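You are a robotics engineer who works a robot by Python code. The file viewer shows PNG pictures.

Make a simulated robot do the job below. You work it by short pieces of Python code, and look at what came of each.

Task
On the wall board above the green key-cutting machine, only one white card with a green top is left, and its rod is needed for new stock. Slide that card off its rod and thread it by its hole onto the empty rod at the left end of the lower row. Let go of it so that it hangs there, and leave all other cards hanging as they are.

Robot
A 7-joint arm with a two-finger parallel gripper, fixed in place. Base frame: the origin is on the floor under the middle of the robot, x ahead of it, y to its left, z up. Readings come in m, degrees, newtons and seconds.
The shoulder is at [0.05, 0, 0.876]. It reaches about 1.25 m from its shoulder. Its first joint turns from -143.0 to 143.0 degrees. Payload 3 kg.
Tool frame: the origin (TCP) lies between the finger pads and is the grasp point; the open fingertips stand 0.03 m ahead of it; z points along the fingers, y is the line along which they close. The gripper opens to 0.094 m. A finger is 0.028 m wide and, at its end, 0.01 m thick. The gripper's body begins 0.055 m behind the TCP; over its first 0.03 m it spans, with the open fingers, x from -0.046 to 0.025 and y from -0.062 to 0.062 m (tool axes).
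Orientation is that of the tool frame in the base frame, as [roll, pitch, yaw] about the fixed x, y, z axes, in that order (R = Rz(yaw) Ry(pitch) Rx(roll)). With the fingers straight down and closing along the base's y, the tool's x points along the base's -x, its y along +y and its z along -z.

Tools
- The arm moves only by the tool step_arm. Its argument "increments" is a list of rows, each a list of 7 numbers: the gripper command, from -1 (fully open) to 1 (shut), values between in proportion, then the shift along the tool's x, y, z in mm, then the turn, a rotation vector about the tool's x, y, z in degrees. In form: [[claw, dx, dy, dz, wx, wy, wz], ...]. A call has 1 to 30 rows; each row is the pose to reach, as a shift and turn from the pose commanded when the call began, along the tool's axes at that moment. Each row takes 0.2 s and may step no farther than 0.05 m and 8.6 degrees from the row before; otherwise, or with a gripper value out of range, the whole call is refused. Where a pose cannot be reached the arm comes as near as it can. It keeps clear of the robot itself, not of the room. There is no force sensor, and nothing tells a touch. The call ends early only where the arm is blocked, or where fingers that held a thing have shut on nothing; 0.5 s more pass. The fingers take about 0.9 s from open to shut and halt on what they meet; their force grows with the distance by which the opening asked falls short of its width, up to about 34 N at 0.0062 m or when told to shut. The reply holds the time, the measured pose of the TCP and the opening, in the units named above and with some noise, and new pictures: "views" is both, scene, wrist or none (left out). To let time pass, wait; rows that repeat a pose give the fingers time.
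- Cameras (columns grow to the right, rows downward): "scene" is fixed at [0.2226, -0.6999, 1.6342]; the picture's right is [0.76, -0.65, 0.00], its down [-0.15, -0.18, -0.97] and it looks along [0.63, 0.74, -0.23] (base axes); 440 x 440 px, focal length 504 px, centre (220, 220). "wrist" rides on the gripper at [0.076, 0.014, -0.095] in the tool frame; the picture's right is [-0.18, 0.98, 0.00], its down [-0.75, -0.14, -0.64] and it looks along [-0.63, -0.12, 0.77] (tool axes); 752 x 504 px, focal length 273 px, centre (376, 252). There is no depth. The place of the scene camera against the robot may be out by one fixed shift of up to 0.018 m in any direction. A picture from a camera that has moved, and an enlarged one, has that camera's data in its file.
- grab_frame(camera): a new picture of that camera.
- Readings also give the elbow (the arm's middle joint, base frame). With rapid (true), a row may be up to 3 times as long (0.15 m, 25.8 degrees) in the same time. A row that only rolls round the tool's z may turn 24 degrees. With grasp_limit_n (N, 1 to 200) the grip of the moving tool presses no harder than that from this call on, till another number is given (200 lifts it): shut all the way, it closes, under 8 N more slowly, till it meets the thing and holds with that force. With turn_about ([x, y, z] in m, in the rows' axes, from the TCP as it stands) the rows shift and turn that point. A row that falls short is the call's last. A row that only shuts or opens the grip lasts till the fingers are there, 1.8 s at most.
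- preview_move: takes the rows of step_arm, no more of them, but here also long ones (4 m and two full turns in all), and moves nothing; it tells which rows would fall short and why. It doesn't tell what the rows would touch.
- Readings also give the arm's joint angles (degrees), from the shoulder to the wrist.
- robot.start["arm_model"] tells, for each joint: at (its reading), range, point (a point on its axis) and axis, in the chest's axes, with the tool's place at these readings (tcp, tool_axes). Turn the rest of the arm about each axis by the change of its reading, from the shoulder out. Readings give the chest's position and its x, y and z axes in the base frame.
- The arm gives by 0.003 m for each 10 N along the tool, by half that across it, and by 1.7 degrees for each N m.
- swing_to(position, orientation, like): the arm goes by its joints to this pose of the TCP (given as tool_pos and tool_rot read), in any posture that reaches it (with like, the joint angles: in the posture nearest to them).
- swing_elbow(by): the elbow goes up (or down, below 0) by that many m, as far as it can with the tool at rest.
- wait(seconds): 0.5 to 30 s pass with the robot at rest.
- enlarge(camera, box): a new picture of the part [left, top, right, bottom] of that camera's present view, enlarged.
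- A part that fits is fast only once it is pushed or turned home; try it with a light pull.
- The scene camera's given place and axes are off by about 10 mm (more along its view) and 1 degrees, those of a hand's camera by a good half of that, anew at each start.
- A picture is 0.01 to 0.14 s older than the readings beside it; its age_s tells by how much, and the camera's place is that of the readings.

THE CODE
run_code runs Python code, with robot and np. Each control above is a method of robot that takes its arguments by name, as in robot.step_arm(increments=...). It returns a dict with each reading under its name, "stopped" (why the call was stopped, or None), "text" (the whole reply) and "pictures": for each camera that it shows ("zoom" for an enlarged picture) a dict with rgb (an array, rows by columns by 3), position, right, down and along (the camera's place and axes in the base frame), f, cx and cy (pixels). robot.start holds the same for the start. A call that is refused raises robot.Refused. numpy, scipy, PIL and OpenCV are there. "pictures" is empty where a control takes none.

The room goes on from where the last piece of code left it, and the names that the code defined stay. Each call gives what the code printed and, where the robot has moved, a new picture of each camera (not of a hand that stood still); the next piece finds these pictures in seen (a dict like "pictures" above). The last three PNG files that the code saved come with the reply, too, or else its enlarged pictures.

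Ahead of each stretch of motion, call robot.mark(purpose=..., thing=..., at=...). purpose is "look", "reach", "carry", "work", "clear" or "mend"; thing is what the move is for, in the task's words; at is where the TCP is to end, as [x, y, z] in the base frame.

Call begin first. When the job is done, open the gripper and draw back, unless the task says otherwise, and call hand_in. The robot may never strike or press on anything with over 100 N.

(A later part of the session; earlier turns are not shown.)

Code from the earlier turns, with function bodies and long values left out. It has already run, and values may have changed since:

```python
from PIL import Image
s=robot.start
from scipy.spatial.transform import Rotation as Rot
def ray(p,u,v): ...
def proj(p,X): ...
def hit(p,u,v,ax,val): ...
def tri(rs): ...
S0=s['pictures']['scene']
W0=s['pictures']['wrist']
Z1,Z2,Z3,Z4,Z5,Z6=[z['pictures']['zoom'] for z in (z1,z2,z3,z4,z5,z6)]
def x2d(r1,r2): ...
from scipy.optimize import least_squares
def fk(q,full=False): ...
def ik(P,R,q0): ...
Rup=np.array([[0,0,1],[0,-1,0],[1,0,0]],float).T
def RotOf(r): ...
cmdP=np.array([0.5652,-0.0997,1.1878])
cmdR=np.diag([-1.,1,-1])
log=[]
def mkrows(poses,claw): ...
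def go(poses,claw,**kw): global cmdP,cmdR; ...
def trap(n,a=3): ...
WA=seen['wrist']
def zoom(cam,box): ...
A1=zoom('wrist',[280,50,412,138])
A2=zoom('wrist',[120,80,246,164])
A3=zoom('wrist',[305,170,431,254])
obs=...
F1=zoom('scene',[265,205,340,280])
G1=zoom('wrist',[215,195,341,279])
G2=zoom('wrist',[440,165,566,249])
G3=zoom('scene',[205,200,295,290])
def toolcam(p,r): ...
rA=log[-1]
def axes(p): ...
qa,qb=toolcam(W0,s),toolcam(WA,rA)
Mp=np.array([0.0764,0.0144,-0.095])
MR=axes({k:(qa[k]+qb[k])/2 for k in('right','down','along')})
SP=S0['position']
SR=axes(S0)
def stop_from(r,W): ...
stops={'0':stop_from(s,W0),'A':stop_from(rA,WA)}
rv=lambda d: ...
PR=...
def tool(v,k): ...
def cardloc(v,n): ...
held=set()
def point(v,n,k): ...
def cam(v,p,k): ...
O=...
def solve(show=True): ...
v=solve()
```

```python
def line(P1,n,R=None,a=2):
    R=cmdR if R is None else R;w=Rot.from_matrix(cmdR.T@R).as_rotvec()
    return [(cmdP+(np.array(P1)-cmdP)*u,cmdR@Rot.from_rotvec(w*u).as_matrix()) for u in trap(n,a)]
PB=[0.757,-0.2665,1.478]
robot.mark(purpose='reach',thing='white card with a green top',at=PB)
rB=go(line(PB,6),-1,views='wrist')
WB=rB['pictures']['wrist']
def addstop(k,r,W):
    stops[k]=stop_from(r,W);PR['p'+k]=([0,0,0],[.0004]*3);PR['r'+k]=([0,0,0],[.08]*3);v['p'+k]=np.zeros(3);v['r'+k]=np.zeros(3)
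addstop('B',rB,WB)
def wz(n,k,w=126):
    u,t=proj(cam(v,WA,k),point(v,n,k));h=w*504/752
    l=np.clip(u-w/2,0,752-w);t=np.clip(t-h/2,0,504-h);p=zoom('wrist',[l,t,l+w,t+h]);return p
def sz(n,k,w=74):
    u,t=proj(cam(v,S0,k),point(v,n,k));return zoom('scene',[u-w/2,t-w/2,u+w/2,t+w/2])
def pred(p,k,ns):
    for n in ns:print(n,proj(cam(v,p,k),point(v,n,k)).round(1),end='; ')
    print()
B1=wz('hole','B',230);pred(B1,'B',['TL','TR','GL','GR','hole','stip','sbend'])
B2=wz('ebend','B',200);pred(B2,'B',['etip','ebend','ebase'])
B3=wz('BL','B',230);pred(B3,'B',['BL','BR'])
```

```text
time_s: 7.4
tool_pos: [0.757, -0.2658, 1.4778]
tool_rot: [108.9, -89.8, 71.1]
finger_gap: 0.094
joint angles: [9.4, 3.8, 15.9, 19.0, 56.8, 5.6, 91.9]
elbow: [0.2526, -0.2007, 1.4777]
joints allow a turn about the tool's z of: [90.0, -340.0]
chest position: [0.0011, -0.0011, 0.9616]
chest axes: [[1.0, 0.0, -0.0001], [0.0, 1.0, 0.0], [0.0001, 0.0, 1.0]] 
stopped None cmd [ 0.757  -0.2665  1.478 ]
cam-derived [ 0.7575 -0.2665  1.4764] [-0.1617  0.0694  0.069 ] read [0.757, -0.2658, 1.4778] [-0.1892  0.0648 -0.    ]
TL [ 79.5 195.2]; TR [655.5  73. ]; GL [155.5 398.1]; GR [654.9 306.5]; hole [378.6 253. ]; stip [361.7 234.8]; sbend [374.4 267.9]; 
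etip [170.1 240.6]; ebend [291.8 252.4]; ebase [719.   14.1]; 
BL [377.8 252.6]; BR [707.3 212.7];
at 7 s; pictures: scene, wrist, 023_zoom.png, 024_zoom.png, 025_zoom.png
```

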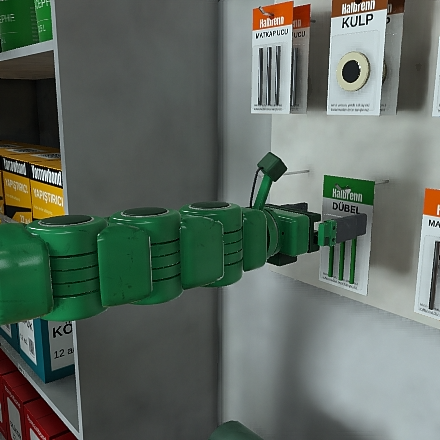

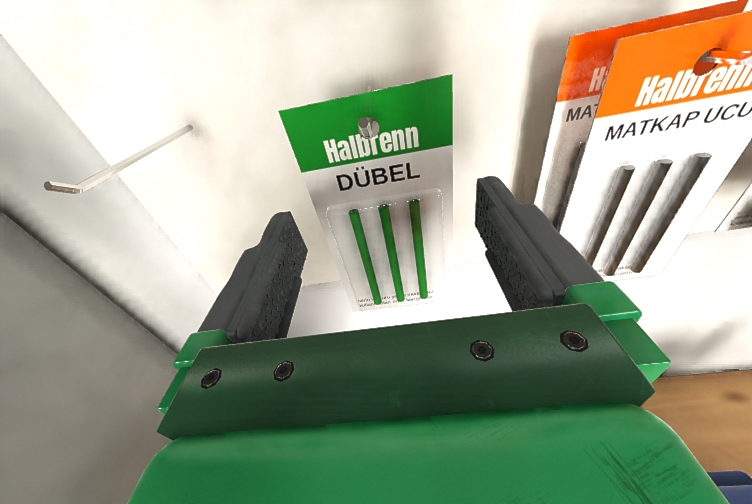

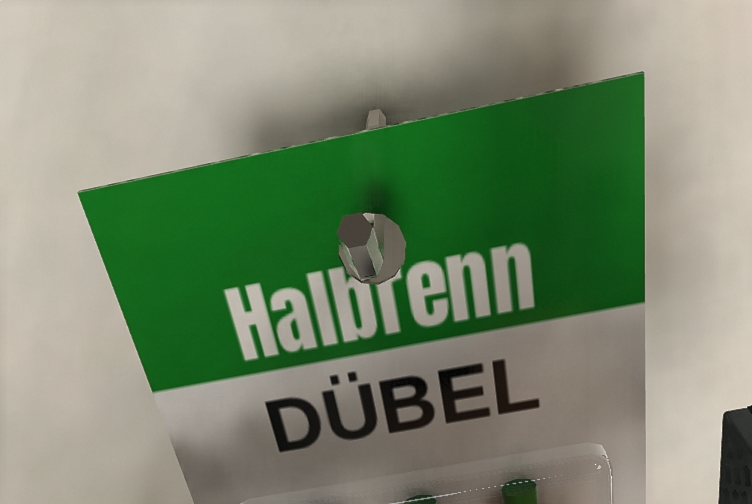

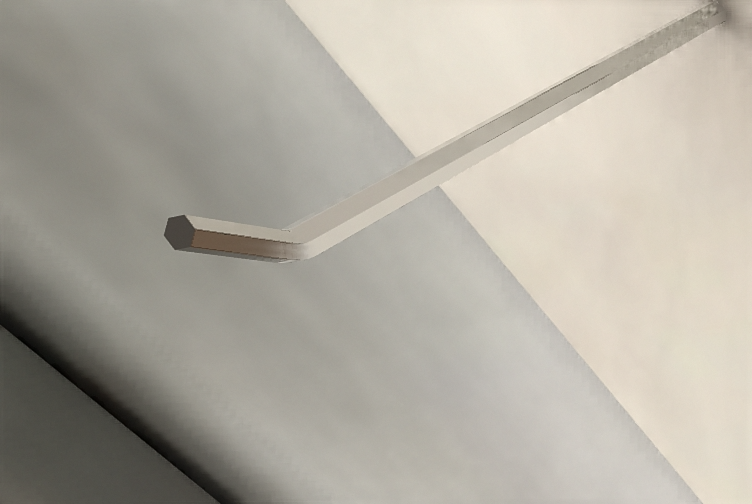

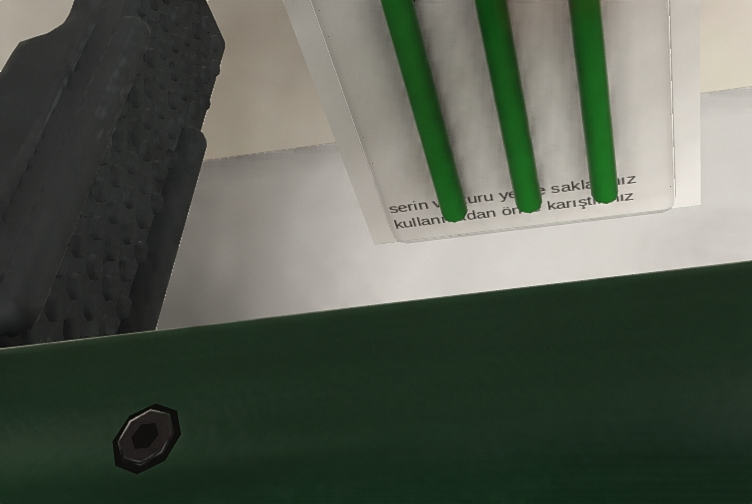

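```python
O+=[('TL','B',B1,78,192,1.5),('TR','B',B1,644,71.5,1.5),('GL','B',B1,152.5,392,1.5),('GR','B',B1,644.5,302,1.5),('hole','B',B1,372,248,1.5),('stip','B',B1,355,229,1.5),('sbase','B',B1,376,117,2.5),
('etip','B',B2,180,232.5,1.5),('ebend','B',B2,296,245,3),('ebase','B',B2,719,11,3),('BL','B',B3,374,244.5,1.5),('BR','B',B3,700,205,1.5)]
v=solve()
B4=zoom('scene',[266,180,340,254]);pred(B4,'B',['scr0','scr1','scr2','scr3','padLt'])
Image.fromarray(B4['rgb']).resize((1320,1320),Image.BICUBIC).point(lambda x:min(255,int(255*(x/255)**0.6))).save('b4.png')
Image.fromarray(G3['rgb']).resize((1320,1320),Image.BICUBIC).point(lambda x:min(255,int(255*(x/255)**0.6))).save('g3.png')
```

```text
sp [-0.0124 -0.0129  0.0006] +- [0.0029 0.003  0.0027]
sr [ 0.4632 -0.166   0.8146] +- [0.1081 0.249  0.1705]
mp [ 0.0023 -0.0049  0.0026] +- [0.0008 0.0004 0.0012]
mr [-0.307  -0.069   0.1198] +- [0.1375 0.2401 0.0824]
pad [0.0138 0.0472 0.03  ] +- [0.0002 0.0003 0.0007]
scr [ 0.024   0.0394  0.0215 -0.0625 -0.    ] +- [0.0008 0.0004 0.0003 0.0011 0.0003]
hole [ 0.8222 -0.2647  1.5133] +- [0.0015 0.0004 0.0008]
crot [0.0661 0.3612 0.1298] +- [0.0881 0.2974 0.284 ]
cdim [0.0901 0.1701 0.0345 0.0172] +- [0.0005 0.001  0.0002 0.0002]
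stip [ 0.7946 -0.2647  1.5236] +- [0.0015 0.0004 0.0007]
dy [0.1656] +- [0.001]
rod [0.0112 0.0077 0.1224 0.0005] +- [0.0004 0.0003 0.0012 0.0006]
yaw [-0.0362] +- [0.2671]
bc [-0.1007 -0.2267] +- [0.0015 0.002 ]
cost 15.340992058344687 51 [('scr1', 'A', 2464, array([-4.8, -0.8]))]
scr0 [  9.3 146.5]; scr1 [ 64.9 157.8]; scr2 [207.9 186.7]; scr3 [271.7 199.7]; padLt [246.9 136.7];
at 7 s; pictures: b4.png, g3.png
```

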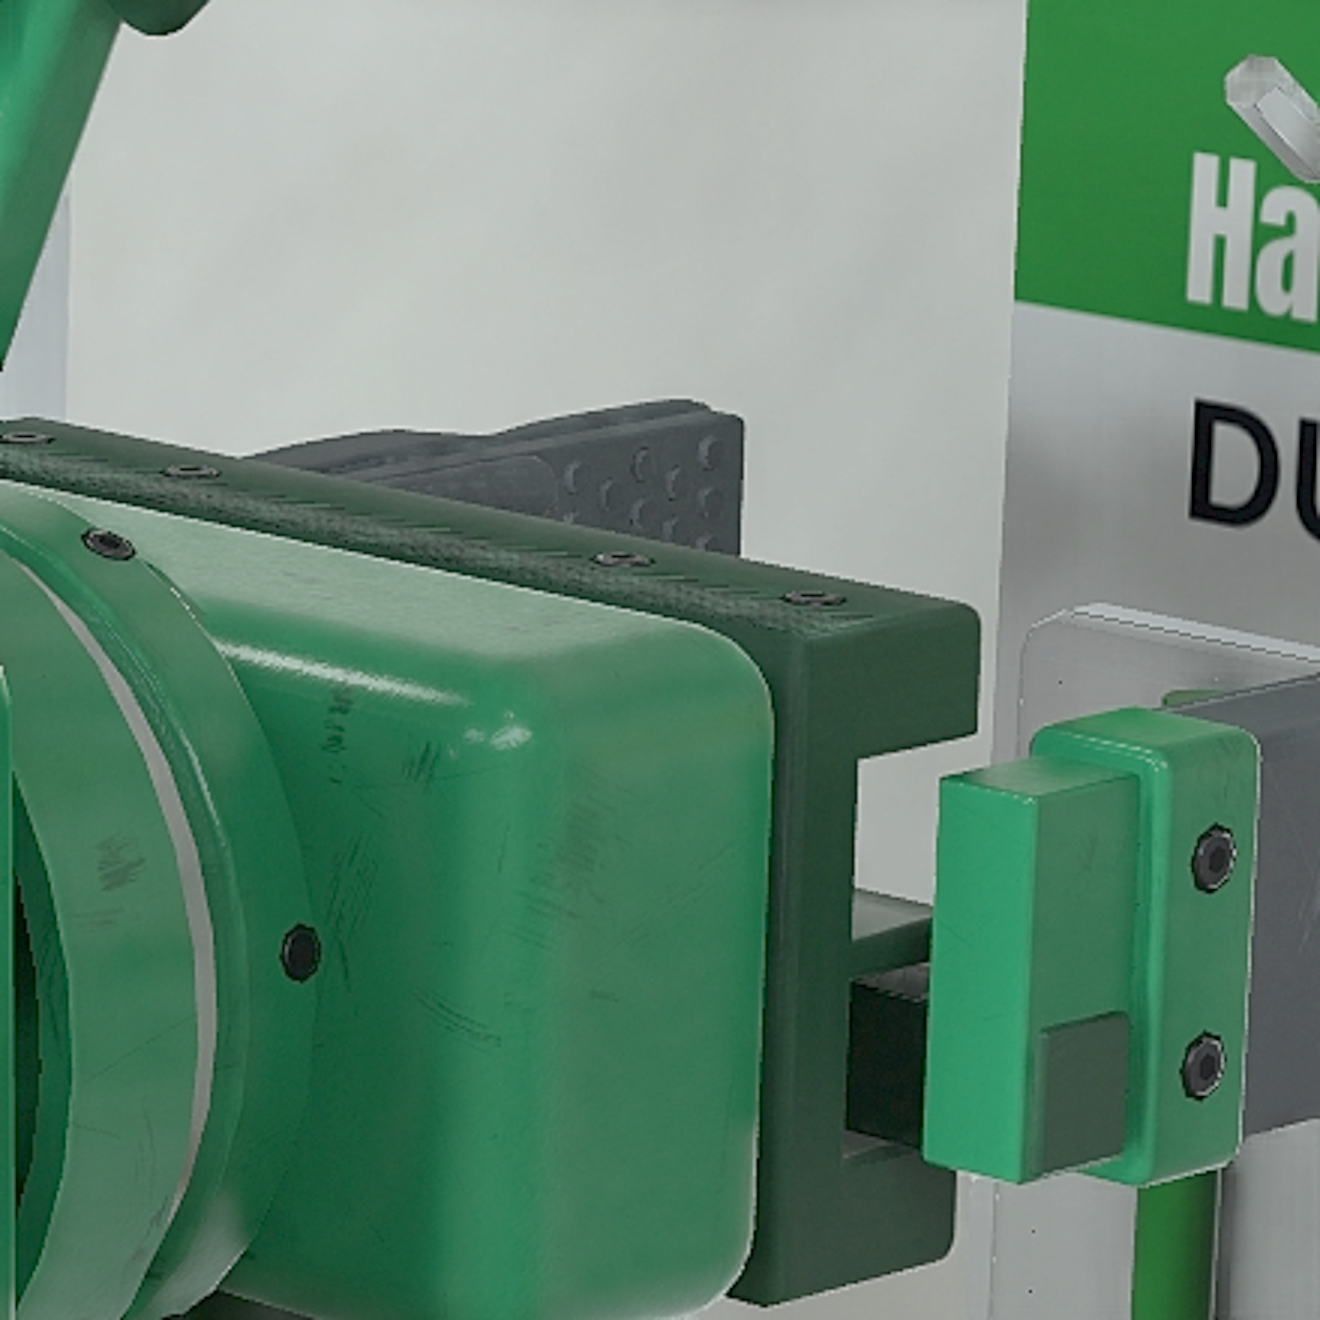

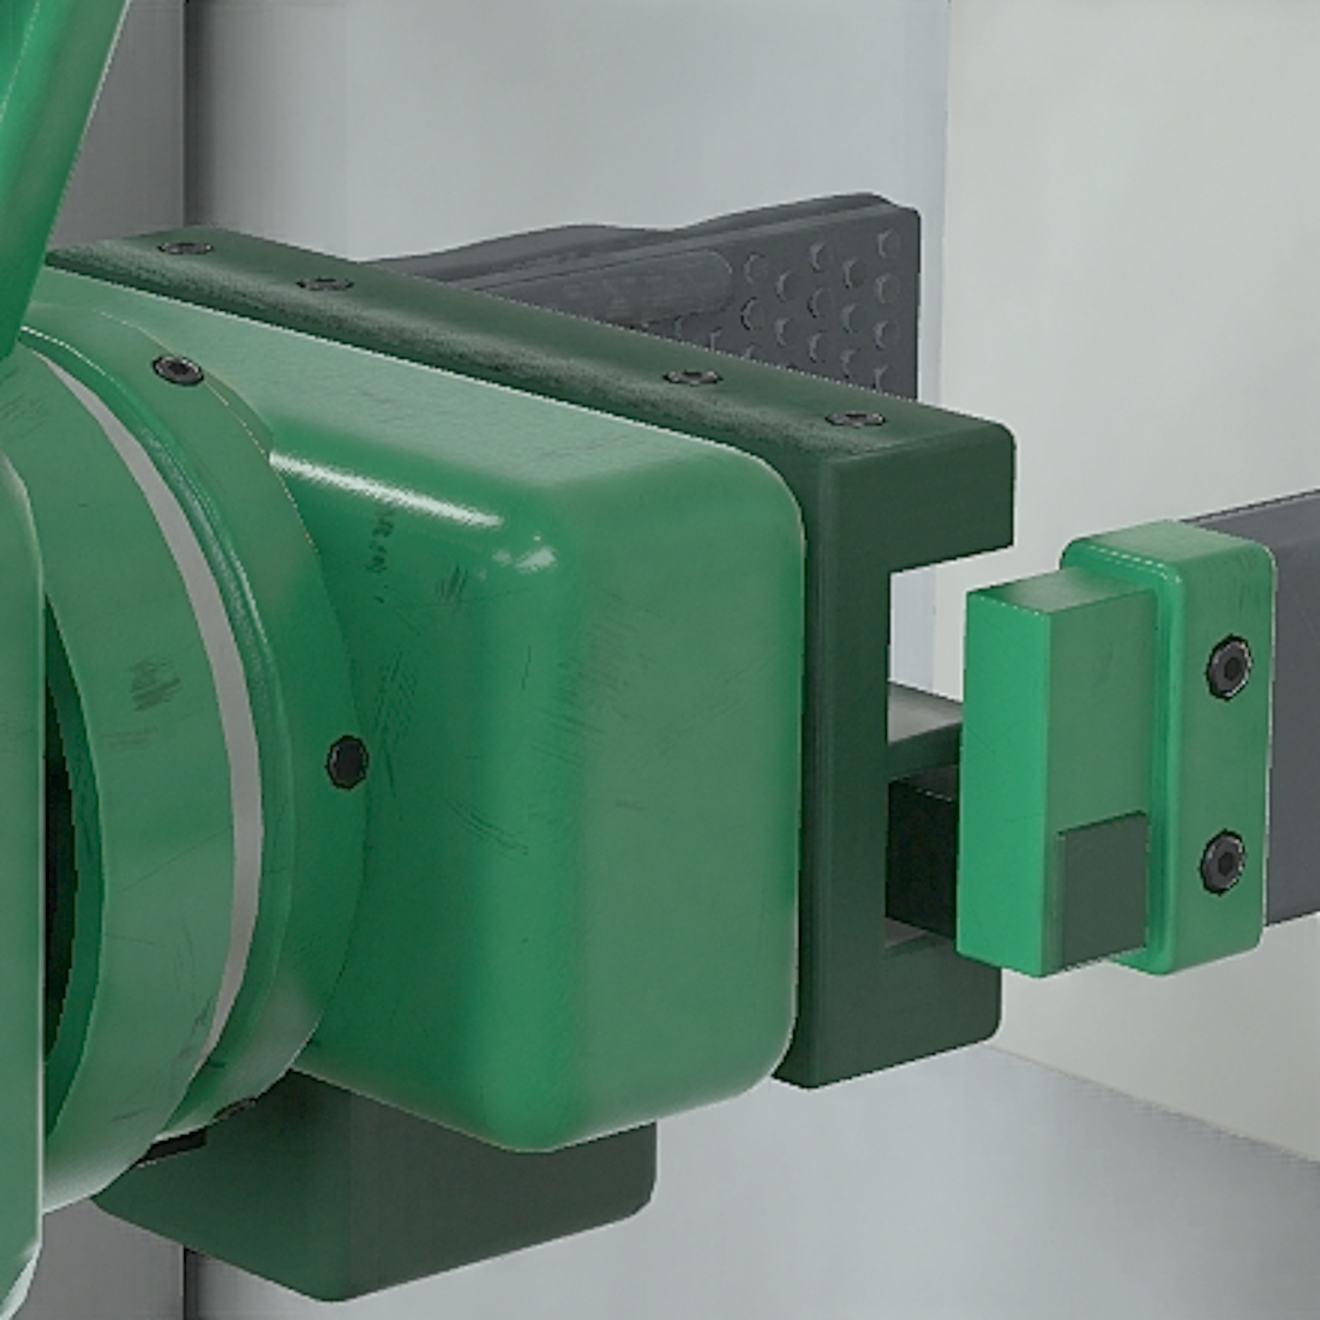

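```python
O=[o for o in O if o[2] is not G3]
for n,a,b in zip(['scr0','scr1','scr2','scr3','padLt'],[(186,247),(325,283),(693,376),(856,418),(920,209)],[(25,438),(191,470),(622,558),(815,597),(744,416)]):
    O+=[(n,'A',G3,(a[0]-1)/3,(a[1]-1)/3,1 if n!='padLt' else 2),(n,'B',B4,(b[0]-1)/3,(b[1]-1)/3,1 if n!='padLt' else 2)]
v=solve()
for k in 'AB':
    P,R=tool(v,k);print(k,P,np.degrees(Rot.from_matrix(R@Rup.T).as_rotvec()))
P,R=tool(v,'B')
for a,b in(('TL','BL'),('TR','BR')):
    A_,B_=point(v,a,'B'),point(v,b,'B');X=A_+(B_-A_)*(P[2]-A_[2])/(B_[2]-A_[2]);print(a,X,R.T@(X-P))
c=cam(v,B1,'B')
print('hole',[hit(c,*uv,0,v['hole'][0]) for uv in[(338,252),(406,244),(369,212),(376,284)]])
print('tip',[hit(c,*uv,0,v['stip'][0]) for uv in[(336,233),(373,225)]])
c=cam(v,Z3,'B')
print('hole',[hit(c,*uv,0,v['hole'][0]) for uv in[(175,209),(175,254),(158,231),(192,233)]])
Image.fromarray(B1['rgb'][190:310,310:430]).resize((960,960),Image.BICUBIC).save('a.png')
Image.fromarray(Z3['rgb'][170:290,85:205]).resize((960,960),Image.BICUBIC).save('b.png')
Image.fromarray(Z2['rgb'][150:270,45:165]).resize((960,960),Image.BICUBIC).save('c.png')
```

```text
sp [-0.0115 -0.0125 -0.0003] +- [0.0028 0.0028 0.0024]
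sr [ 0.4904 -0.2369  0.8588] +- [0.0928 0.2334 0.1545]
mp [ 0.0027 -0.005   0.0021] +- [0.0007 0.0004 0.001 ]
mr [-0.3358 -0.0751  0.111 ] +- [0.1323 0.2354 0.0779]
pad [0.0138 0.0473 0.03  ] +- [0.0002 0.0003 0.0007]
scr [ 0.0243  0.0394  0.0216 -0.063  -0.0001] +- [0.0006 0.0003 0.0002 0.001  0.0003]
hole [ 0.8214 -0.2648  1.5137] +- [0.0012 0.0004 0.0006]
crot [0.0537 0.3906 0.0924] +- [0.086  0.2883 0.2778]
cdim [0.09   0.1698 0.0344 0.0171] +- [0.0005 0.0009 0.0002 0.0002]
stip [ 0.794  -0.2648  1.524 ] +- [0.0012 0.0004 0.0006]
dy [0.1654] +- [0.001]
rod [0.0112 0.0077 0.1222 0.0005] +- [0.0004 0.0003 0.0012 0.0006]
yaw [-0.0511] +- [0.2591]
bc [-0.1005 -0.2263] +- [0.0015 0.0019]
cost 11.537509374655643 56 []
A [ 0.6504 -0.2888  1.4786] [-0.1732  0.0887  0.1856]
B [ 0.757  -0.2664  1.4771] [-0.1922  0.091   0.0143]
TL [ 0.8211 -0.2198  1.4771] [ 0.0003 -0.0466  0.0641]
TR [ 0.8213 -0.3098  1.4771] [-0.      0.0434  0.0642]
hole [array([ 0.8214, -0.259 ,  1.5142]), array([ 0.8214, -0.2705,  1.5133]), array([ 0.8214, -0.2654,  1.5193]), array([ 0.8214, -0.2643,  1.5079])]
tip [array([ 0.794 , -0.2622,  1.524 ]), array([ 0.794 , -0.2674,  1.5241])]
hole [array([ 0.8214, -0.2648,  1.5194]), array([ 0.8214, -0.2656,  1.5081]), array([ 0.8214, -0.26  ,  1.5132]), array([ 0.8214, -0.2703,  1.514 ])]
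at 7 s; pictures: a.png, b.png, c.png
```

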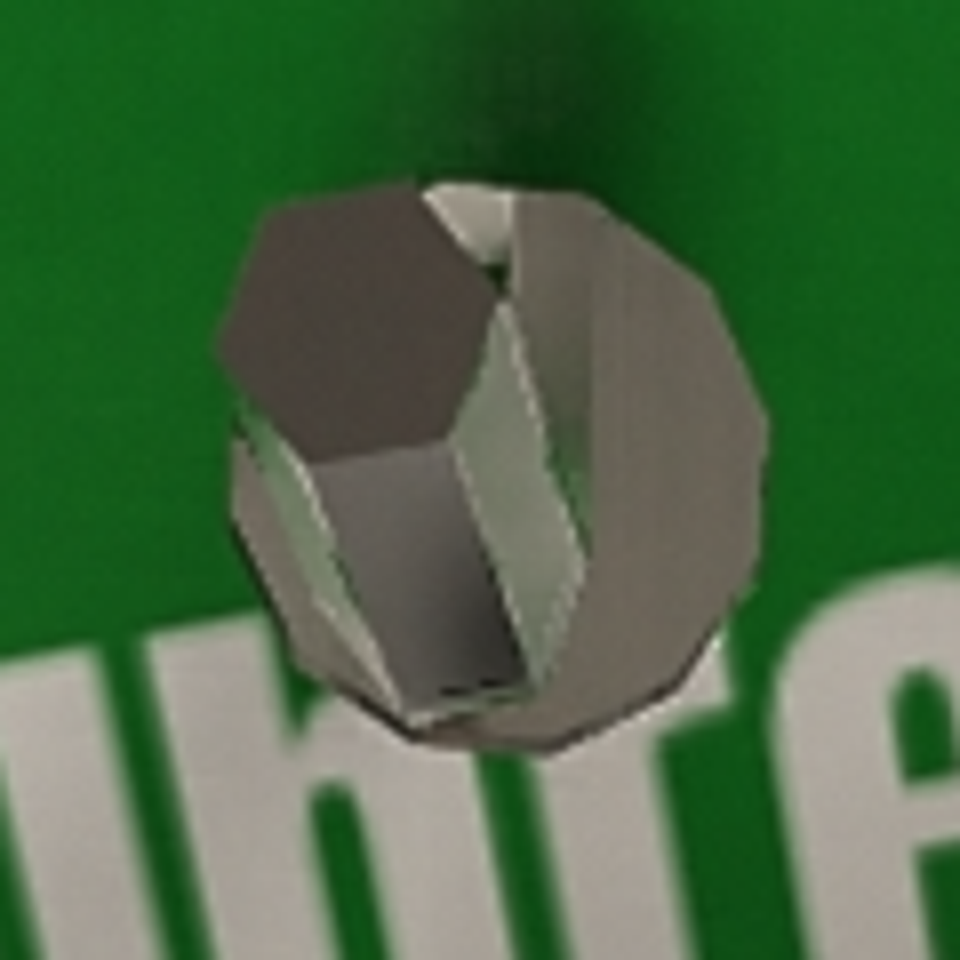

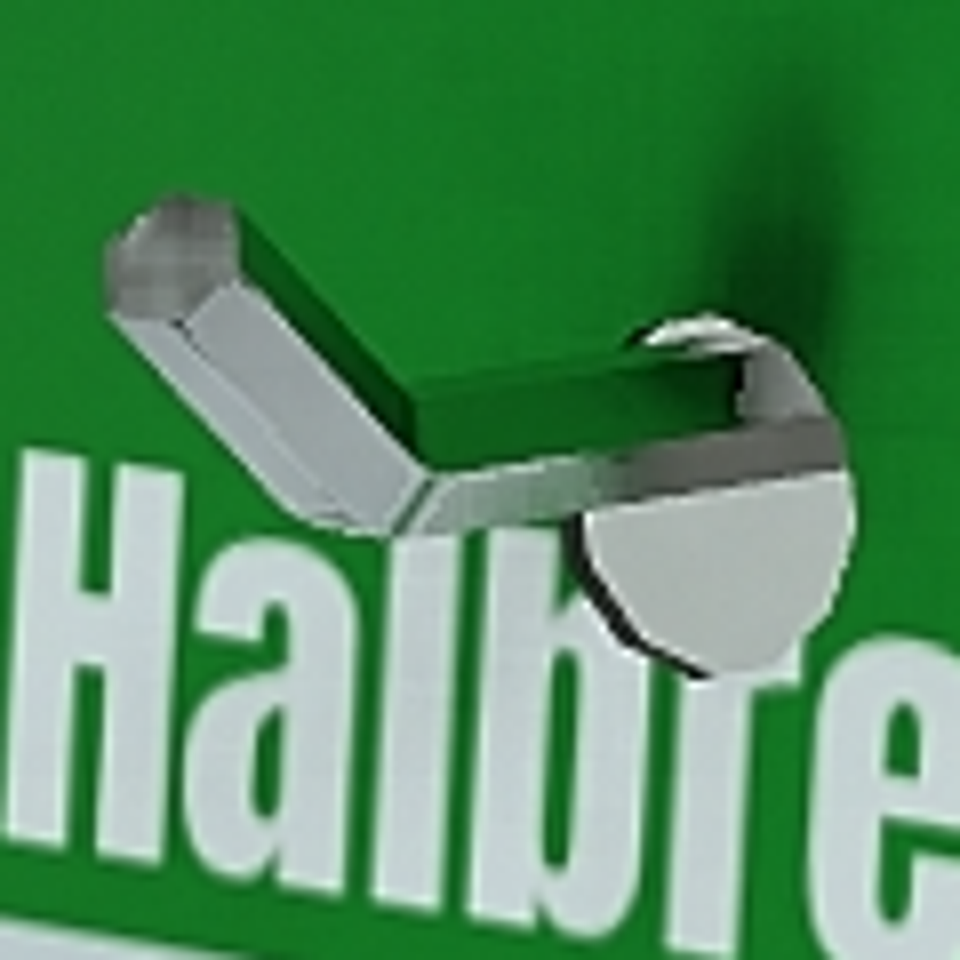

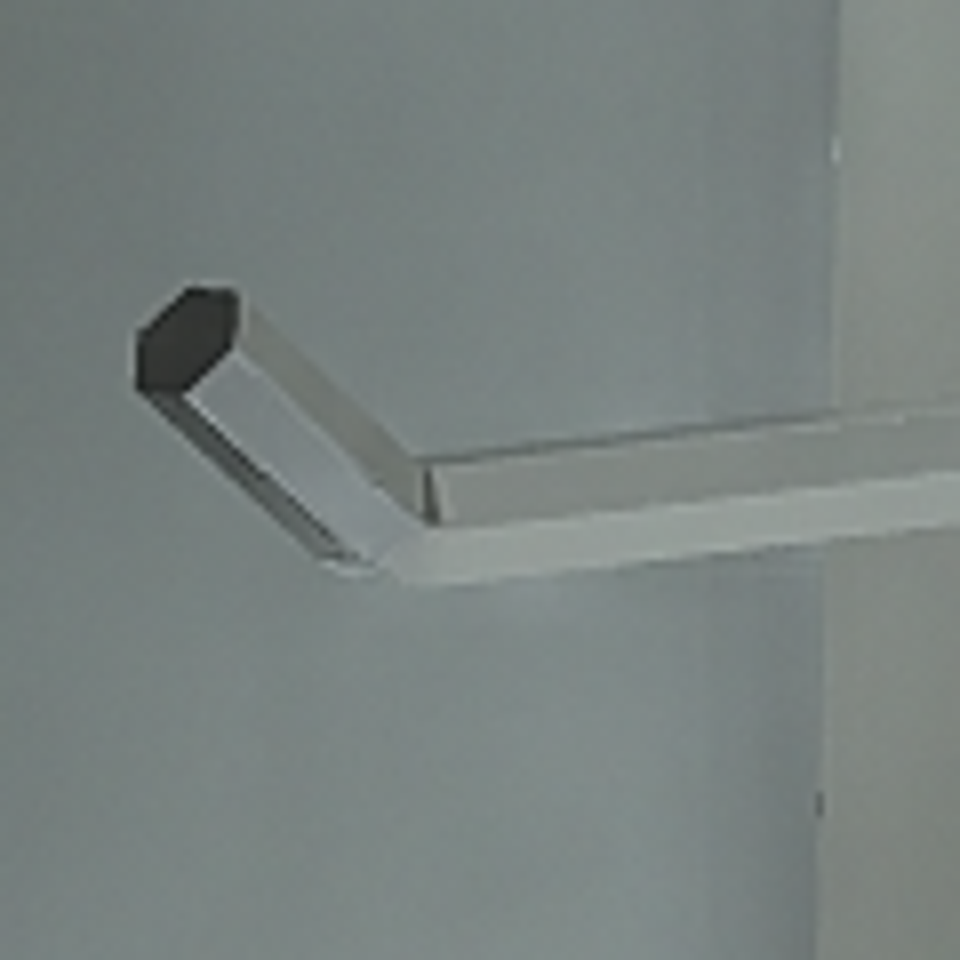

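```python
PC=[0.814,-0.2649,1.478]
robot.mark(purpose='reach',thing='white card with a green top',at=PC)
xs=[0.763,0.772,0.781,0.788,0.794,0.800,0.806,0.811,0.814];ys=[-0.2659,-0.2652]+[-0.2649]*7
rC=go([([x,y,1.478],cmdR) for x,y in zip(xs,ys)],-1,views='wrist')
WC=rC['pictures']['wrist'];addstop('C',rC,WC)
C1=zoom('wrist',[200,95,560,336]);pred(C1,'C',['TL','TR','GL','GR','hole','stip','sbase'])
C2=zoom('scene',[318,150,393,225]);pred(C2,'C',['TL','TR','GL','GR','hole','stip'])
C3=wz('ebend','C',230);pred(C3,'C',['etip','ebend','ebase'])
```

```text
time_s: 9.7
tool_pos: [0.8144, -0.2647, 1.477]
tool_rot: [-44.9, -89.9, -134.9]
finger_gap: 0.094
joint angles: [8.6, 6.6, 13.3, 16.3, 58.8, 6.5, 96.8]
elbow: [0.3138, -0.1891, 1.471]
joints allow a turn about the tool's z of: [80.0, -320.0]
chest position: [0.0011, -0.0011, 0.9616]
chest axes: [[1.0, 0.0, -0.0001], [0.0, 1.0, 0.0], [0.0001, 0.0, 1.0]] 
stopped None cmd [ 0.814  -0.2649  1.478 ]
cam-derived [ 0.8148 -0.263   1.4767] [ 0.1855 -0.045   0.1168] read [0.8144, -0.2647, 1.477] [ 0.0707 -0.0707  0.2   ]
TL [ 86.7 112.3]; TR [624.    2.3]; GL [167.2 274.5]; GR [606.9 201.3]; hole [360.6 158.9]; stip [344.7 171.2]; sbase [361.5  17.2]; 
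TL [ 35.  145.2]; TR [334.2 183.8]; GL [ 28.7 275.2]; GR [324.1 325.8]; hole [173.7 231.5]; stip [106.7 201.6]; 
etip [-305.5  268.9]; ebend [-105.5  254.4]; ebase [509.8 -92.7];
at 10 s; pictures: scene, wrist, 029_zoom.png, 030_zoom.png, 031_zoom.png
```

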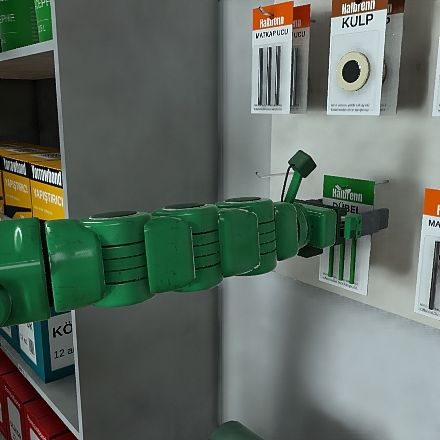

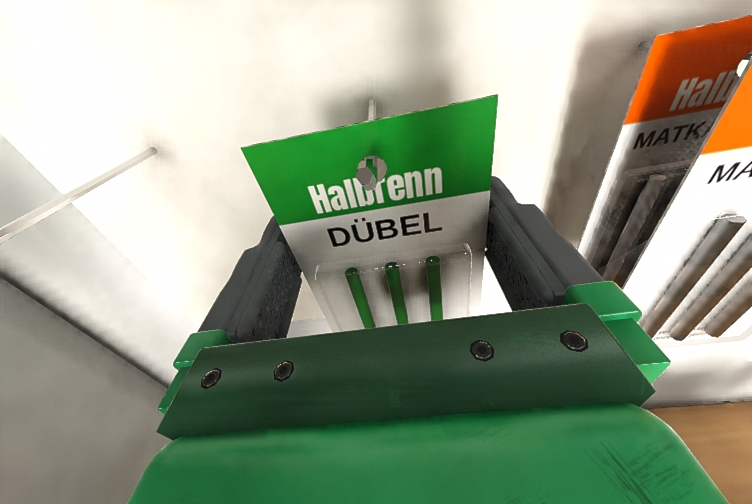

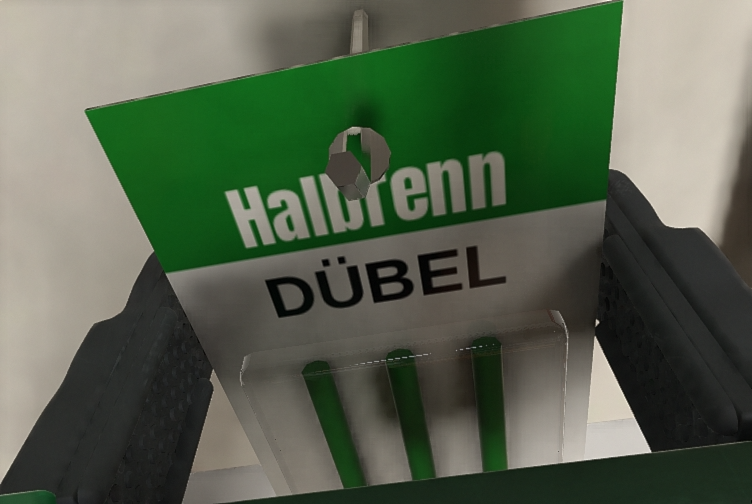

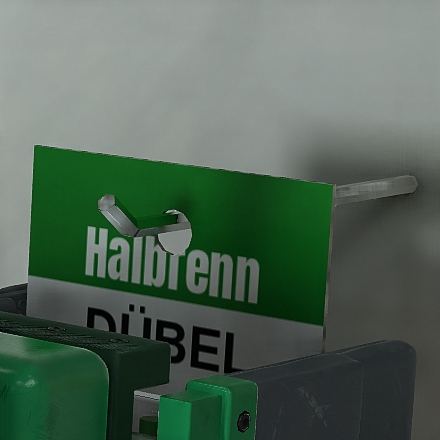

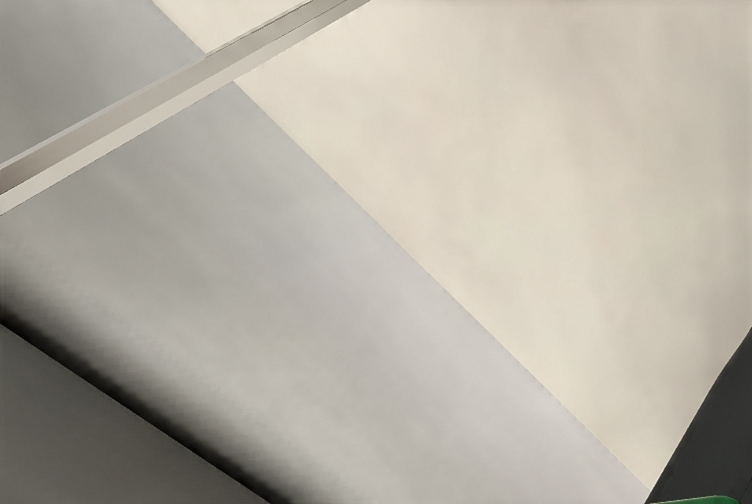

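```python
O+=[('TL','C',C1,85,110,1),('TR','C',C1,623,0,1.5),('GL','C',C1,165,272.5,1),('GR','C',C1,607,199.5,1),('hole','C',C1,359,157,1.5),('stip','C',C1,343.5,168.5,1),('sbase','C',C1,360,14,2),('ebase','C',WC,153.5,151,1)]
for k in stops: PR['p'+k]=([0,0,0],[.0005]*3);PR['r'+k]=([0,0,0],[.12]*3)
v=solve();print(tool(v,'C')[0])
robot.mark(purpose='reach',thing='white card with a green top',at=PC)
rD=go([(cmdP,cmdR)],1,grasp_limit_n=12,views='wrist')
WD=rD['pictures']['wrist'];addstop('D',rD,WD)
D1=zoom('wrist',[200,80,560,321]);pred(D1,'C',['TL','TR','GL','GR','hole','stip','sbase'])
D2=zoom('scene',[318,150,393,225]);D3=zoom('scene',[305,225,380,300])
```

```text
sp [-0.0108 -0.0122 -0.0013] +- [0.0026 0.0026 0.0023]
sr [ 0.5091 -0.3222  0.8949] +- [0.0914 0.2079 0.1525]
mp [ 0.0024 -0.0049  0.0021] +- [0.0007 0.0004 0.001 ]
mr [-0.3376  0.0079  0.1278] +- [0.1279 0.2114 0.0812]
pad [0.0138 0.0473 0.03  ] +- [0.0002 0.0003 0.0007]
scr [ 0.0242  0.0394  0.0216 -0.0629 -0.    ] +- [0.0006 0.0003 0.0002 0.001  0.0003]
hole [ 0.8213 -0.2647  1.5139] +- [0.0011 0.0004 0.0006]
crot [ 0.0639  0.3524 -0.0009] +- [0.0804 0.2585 0.2471]
cdim [0.0899 0.1695 0.0343 0.0171] +- [0.0004 0.0008 0.0002 0.0002]
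stip [ 0.7937 -0.2648  1.5241] +- [0.0011 0.0004 0.0006]
dy [0.1652] +- [0.0009]
rod [0.0112 0.0077 0.1215 0.0003] +- [0.0004 0.0003 0.0009 0.0005]
yaw [-0.0343] +- [0.2208]
bc [-0.0998 -0.2252] +- [0.0014 0.0017]
cost 15.168482089542218 64 [('ebase', 'C', 272, array([ 0.6, -1.8]))]
[ 0.8146 -0.2639  1.4767]
time_s: 10.4
tool_pos: [0.8135, -0.2642, 1.4783]
tool_rot: [-15.3, -89.8, -164.5]
finger_gap: 0.0893
joint angles: [8.5, 6.6, 13.3, 16.4, 58.8, 6.5, 96.7]
elbow: [0.3143, -0.1891, 1.4688]
joints allow a turn about the tool's z of: [80.0, -320.0]
chest position: [0.0011, -0.0011, 0.9616]
chest axes: [[1.0, 0.0, -0.0001], [0.0, 1.0, 0.0], [0.0001, 0.0, 1.0]] 
stopped None cmd [ 0.814  -0.2649  1.478 ]
cam-derived [ 0.814  -0.2635  1.4779] [ 0.1619 -0.1552  0.1602] read [0.8135, -0.2642, 1.4783] [ 0.0531 -0.1928  0.2   ]
TL [ 84.6 141.6]; TR [623.4  30.8]; GL [165.5 304.4]; GR [606.6 230.8]; hole [359.3 188.3]; stip [343.4 199.9]; sbase [360.4  47.6];
at 10 s; pictures: scene, wrist, 034_zoom.png, 035_zoom.png, 036_zoom.png
```

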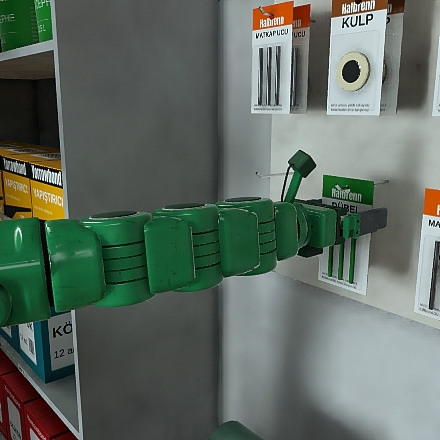

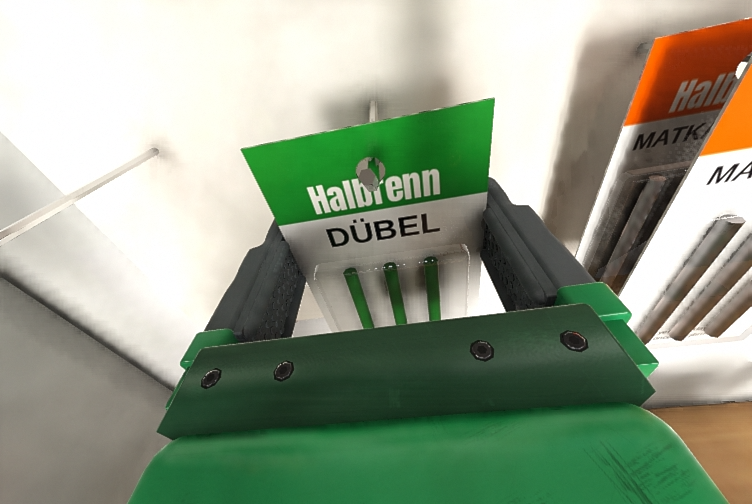

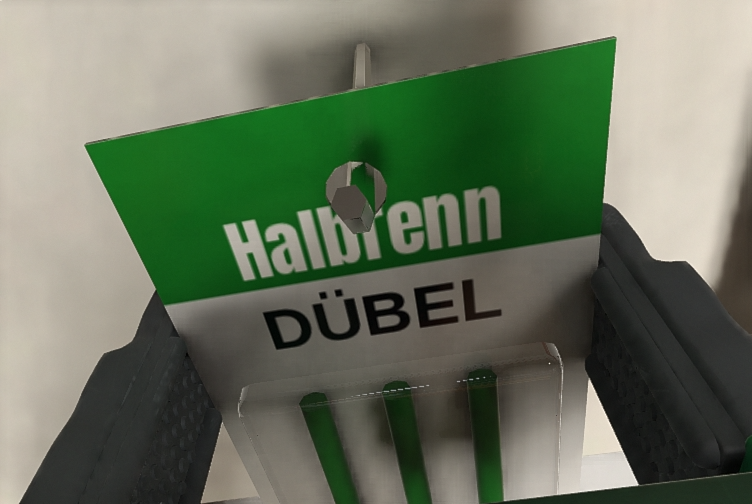

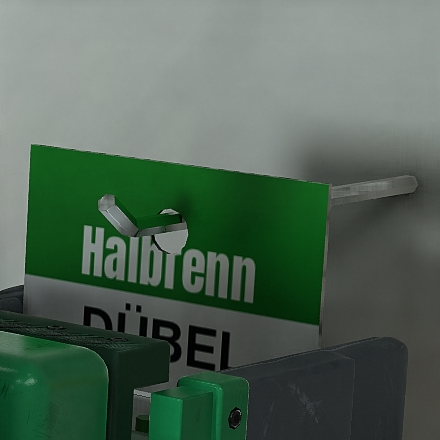

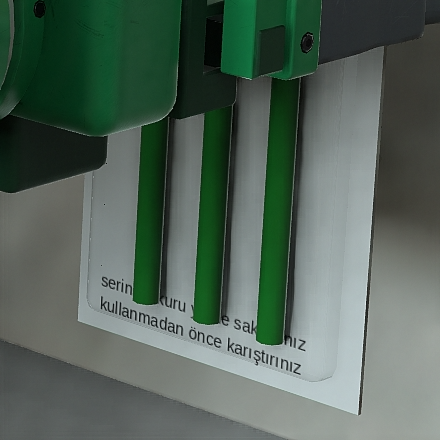

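```python
PR['hh']=([.007,0,.036],[.01]*3);PR['hrot']=([0,0,0],[2]*3);held.add('D')
for k in stops: PR['p'+k]=([0,0,0],[.0005]*3);PR['r'+k]=([0,0,0],[.12]*3)
O+=[('TL','D',D1,84.5,145,1),('TR','D',D1,616,37.5,1),('GL','D',D1,163.5,305.5,1),('GR','D',D1,600.5,234,1),('hole','D',D1,356.5,190.5,1.5),('stip','D',D1,348,202.5,1),('sbase','D',D1,363,48,2),
('TL','D',D2,31,144.5,1.5),('TR','D',D2,329,183.5,1.5),('GL','D',D2,24,274,1.5),('GR','D',D2,319,323.5,1.5),('hole','D',D2,170.5,231,1.5),('BL','D',D3,78,321,1.5),('BR','D',D3,359,413.5,1.5),('ebase','D',WD,155,151.5,1)]
v=solve();H=point(v,'hole','D');print(tool(v,'D')[0],'hole',H,'hole-cmd',H-cmdP)
for n in('stip','sbend','sbase','etip','ebend','ebase'):print(n,point(v,n,'D'))
```

```text
sp [-0.0109 -0.0124 -0.0021] +- [0.0025 0.0025 0.0022]
sr [ 0.5445 -0.3858  0.8959] +- [0.0858 0.1917 0.1455]
mp [ 0.0023 -0.005   0.002 ] +- [0.0006 0.0004 0.001 ]
mr [-0.356   0.0702  0.1326] +- [0.1234 0.1963 0.0756]
pad [0.0138 0.0473 0.03  ] +- [0.0002 0.0003 0.0007]
scr [ 0.0241  0.0394  0.0216 -0.063  -0.0001] +- [0.0006 0.0002 0.0002 0.0009 0.0003]
hole [ 0.8212 -0.2648  1.514 ] +- [0.0011 0.0003 0.0005]
crot [0.0786 0.3158 0.0058] +- [0.0775 0.2378 0.241 ]
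cdim [0.0899 0.1694 0.0343 0.0171] +- [0.0004 0.0007 0.0002 0.0001]
stip [ 0.7936 -0.2649  1.5243] +- [0.0011 0.0003 0.0005]
dy [0.1653] +- [0.0008]
rod [0.0112 0.0076 0.1211 0.    ] +- [0.0004 0.0003 0.0008 0.0005]
yaw [-0.0788] +- [0.1964]
bc [-0.0994 -0.2246] +- [0.0013 0.0016]
hh [0.0074 0.     0.0364] +- [0.001  0.0002 0.0005]
hrot [ 0.0703  0.2546 -0.0613] +- [0.1384 0.3119 0.3111]
cost 20.199387723895267 79 []
[ 0.8137 -0.2636  1.4778] hole [ 0.8211 -0.2636  1.5142] hole-cmd [0.0071 0.0013 0.0362]
stip [ 0.7936 -0.2649  1.5243]
sbend [ 0.8048 -0.2649  1.5166]
sbase [ 0.9259 -0.2651  1.5166]
etip [ 0.7938 -0.0997  1.5243]
ebend [ 0.8051 -0.0997  1.5166]
ebase [ 0.9261 -0.0998  1.5166]
at 10 s; pictures: none, as the robot has not moved
```

```python
off=H-cmdP
hp=[(0.8195,-0.2644,1.5158),(0.8155,-0.2648,1.5167),(0.8105,-0.2648,1.5168),(0.806,-0.2648,1.5173),(0.802,-0.2648,1.5192),(0.798,-0.2648,1.5217),(0.794,-0.2648,1.5244),(0.789,-0.2648,1.5268),(0.782,-0.2648,1.5275),(0.775,-0.2648,1.5275)]
poses=[(np.array(h)-off,cmdR) for h in hp]
robot.mark(purpose='work',thing='white card with a green top, slid off its rod',at=poses[-1][0].tolist())
rE=go(poses,1,views='wrist')
WE=rE['pictures']['wrist'];addstop('E',rE,WE);held.add('E')
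E1=zoom('wrist',[200,80,560,321]);pred(E1,'E',['TL','TR','GL','GR','hole','stip','sbase'])
E2=sz('hole','E');pred(E2,'E',['TL','TR','GL','GR','hole','stip'])
```

```text
time_s: 12.9
tool_pos: [0.7673, -0.2664, 1.4911]
tool_rot: [-10.8, -89.9, -169.1]
finger_gap: 0.0892
joint angles: [10.6, 4.5, 14.0, 18.1, 57.5, 6.3, 95.9]
elbow: [0.2699, -0.1883, 1.4859]
joints allow a turn about the tool's z of: [80.0, -340.0]
chest position: [0.0011, -0.0011, 0.9616]
chest axes: [[1.0, 0.0, -0.0001], [0.0, 1.0, 0.0], [0.0001, 0.0, 1.0]] 
stopped None cmd [ 0.7679 -0.2661  1.4913]
cam-derived [ 0.7659 -0.2656  1.492 ] [ 0.1612 -0.2253  0.0947] read [0.7673, -0.2664, 1.4911] [ 0.0188 -0.0982  0.1   ]
TL [ 84.  145.1]; TR [616.2  37.4]; GL [164.  305.6]; GR [600.3 233.7]; hole [355.9 191.4]; stip [355.2 170.7]; sbase [363.5  63.4]; 
TL [ 78.4 131.2]; TR [384.4 168.7]; GL [ 73.1 268.8]; GR [375.1 319.7]; hole [220.5 221.1]; stip [268.5 228. ];
at 13 s; pictures: scene, wrist, 039_zoom.png, 040_zoom.png
```

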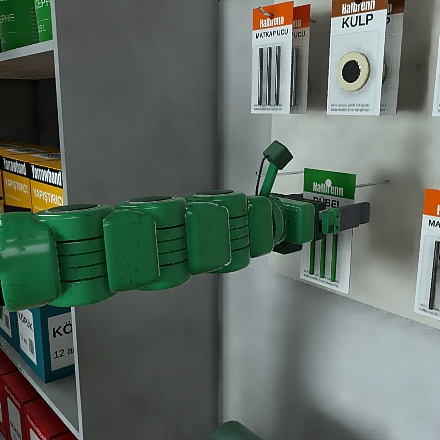

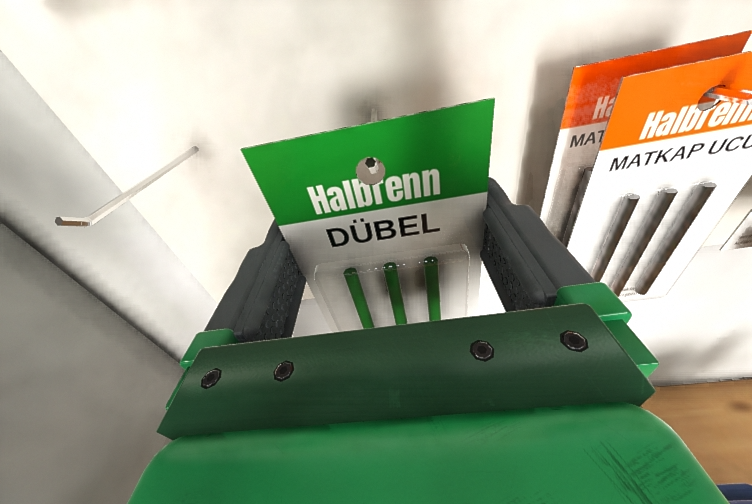

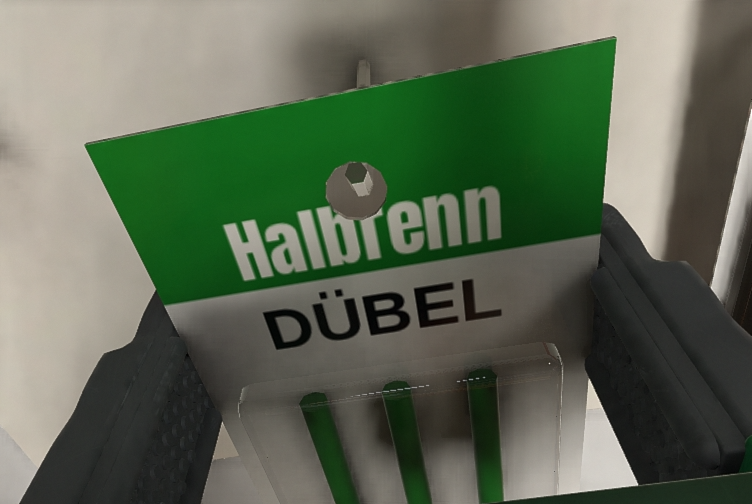

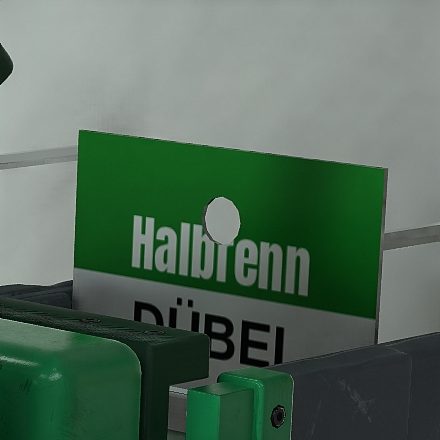

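```python
E3=wz('ebend','E',200);pred(E3,'E',['etip','ebend','ebase'])
O+=[('stip','E',E1,355.5,172,1.5),('sbase','E',E1,363.5,65,2),('TL','E',E2,79,130,1.5),('TR','E',E2,384.5,168,1.5),('GL','E',E2,73.5,267.5,1.5),('GR','E',E2,375.5,319,1.5)]
PF=np.array([0.779,-0.0997,1.5275])-off
poses=[(cmdP+(PF-cmdP)*u+np.array([-0.009*np.sin(np.pi*u),0,0]),cmdR) for u in trap(10,3)]
pv=robot.preview_move(increments=mkrows(poses,1));print(pv['text'])
if 'every row is in reach' in pv['text']:
    robot.mark(purpose='carry',thing='white card with a green top, to the empty rod',at=PF.tolist())
    rF=go(poses,1,views='wrist')
    WF=rF['pictures']['wrist'];addstop('F',rF,WF);held.add('F')
    F1=zoom('wrist',[290,90,452,199]);pred(F1,'F',['hole','etip','ebase'])
    F2=sz('hole','F');pred(F2,'F',['TL','TR','GL','GR','hole','etip'])
```

```text
etip [221.5 252.7]; ebend [333.9 254. ]; ebase [737.7 -19.9]; 
every row is in reach
time_s: 15.2
tool_pos: [0.7718, -0.101, 1.4904]
tool_rot: [-21.8, -89.9, -158.2]
finger_gap: 0.0892
joint angles: [-8.4, 1.4, 15.7, 21.2, 58.2, -1.9, 90.5]
elbow: [0.2609, -0.1252, 1.49]
joints allow a turn about the tool's z of: [130.0, -360.0]
chest position: [0.0011, -0.0011, 0.9616]
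chest axes: [[1.0, 0.0, -0.0001], [0.0, 1.0, 0.0], [0.0001, 0.0, 1.0]] 
stopped None cmd [ 0.7719 -0.101   1.4913]
cam-derived [ 0.771  -0.101   1.4905] [ 0.1434 -0.0754  0.0289] read [0.7718, -0.101, 1.4904] [ 0.0371 -0.0928  0.    ]
hole [373.8 377.4]; etip [366.6 339.1]; ebase [386.7  92.6]; 
TL [118.9 147.5]; TR [339.6 174.8]; GL [117.9 265.4]; GR [336.4 302.5]; hole [223.7 221.9]; etip [259.6 226. ];
at 15 s; pictures: scene, wrist, 042_zoom.png, 045_zoom.png, 046_zoom.png
```

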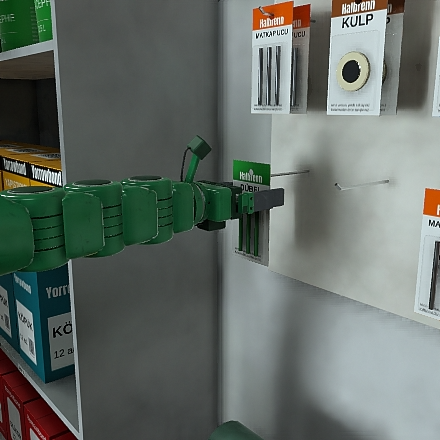

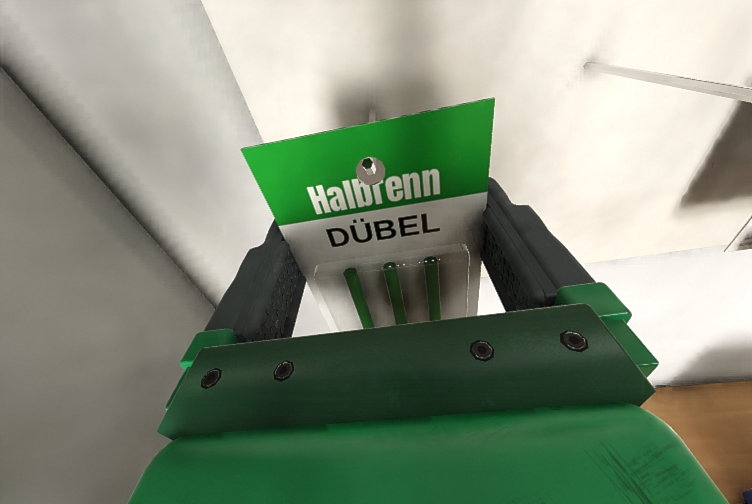

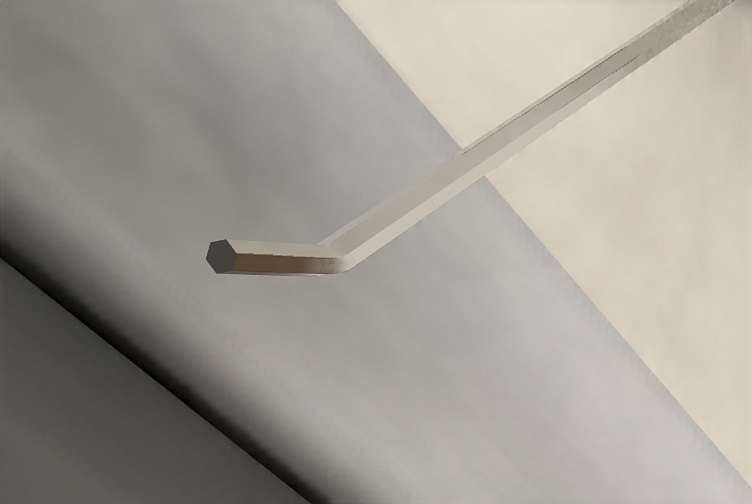

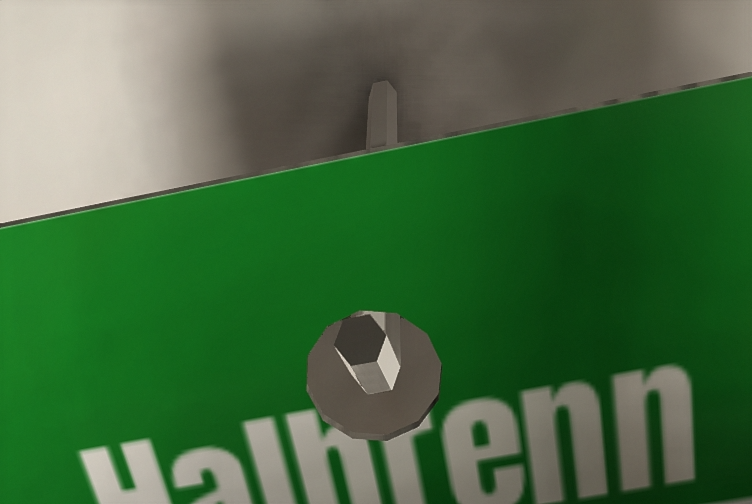

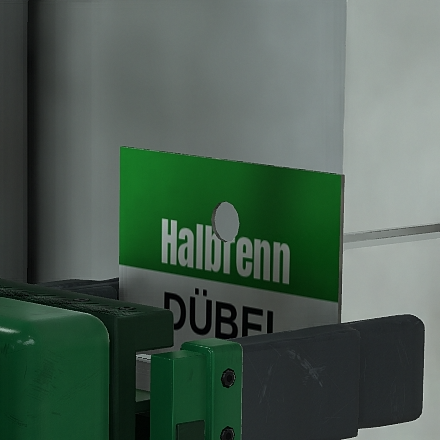

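```python
for k in stops: PR['p'+k]=([0,0,0],[.0005]*3);PR['r'+k]=([0,0,0],[.12]*3)
O+=[('etip','E',E3,221.5,256.5,1.5),('ebend','E',E3,335,258,3),('etip','F',F1,360,340,1.5),('hole','F',F1,374,375.5,2),('ebase','F',F1,383,92,3),
('TL','F',F2,120.5,146.5,1.5),('TR','F',F2,341,174.5,1.5),('GL','F',F2,119,264,1.5),('GR','F',F2,338,302,1.5),('hole','F',F2,225,221.5,1.5)]
v=solve(False);HF=point(v,'hole','F');print('hole',HF,'off',HF-cmdP)
for n in('etip','ebend','ebase'):print(n,point(v,n,'F'),point(v,n,'F')-HF)
```

```text
hole [ 0.7788 -0.1012  1.5269] off [ 0.0069 -0.0002  0.0356]
etip [ 0.794  -0.0992  1.5243] [ 0.0152  0.002  -0.0026]
ebend [ 0.8053 -0.0992  1.5165] [ 0.0265  0.002  -0.0103]
ebase [ 0.9265 -0.0995  1.5166] [ 0.1477  0.0017 -0.0103]
at 15 s; pictures: none, as the robot has not moved
```

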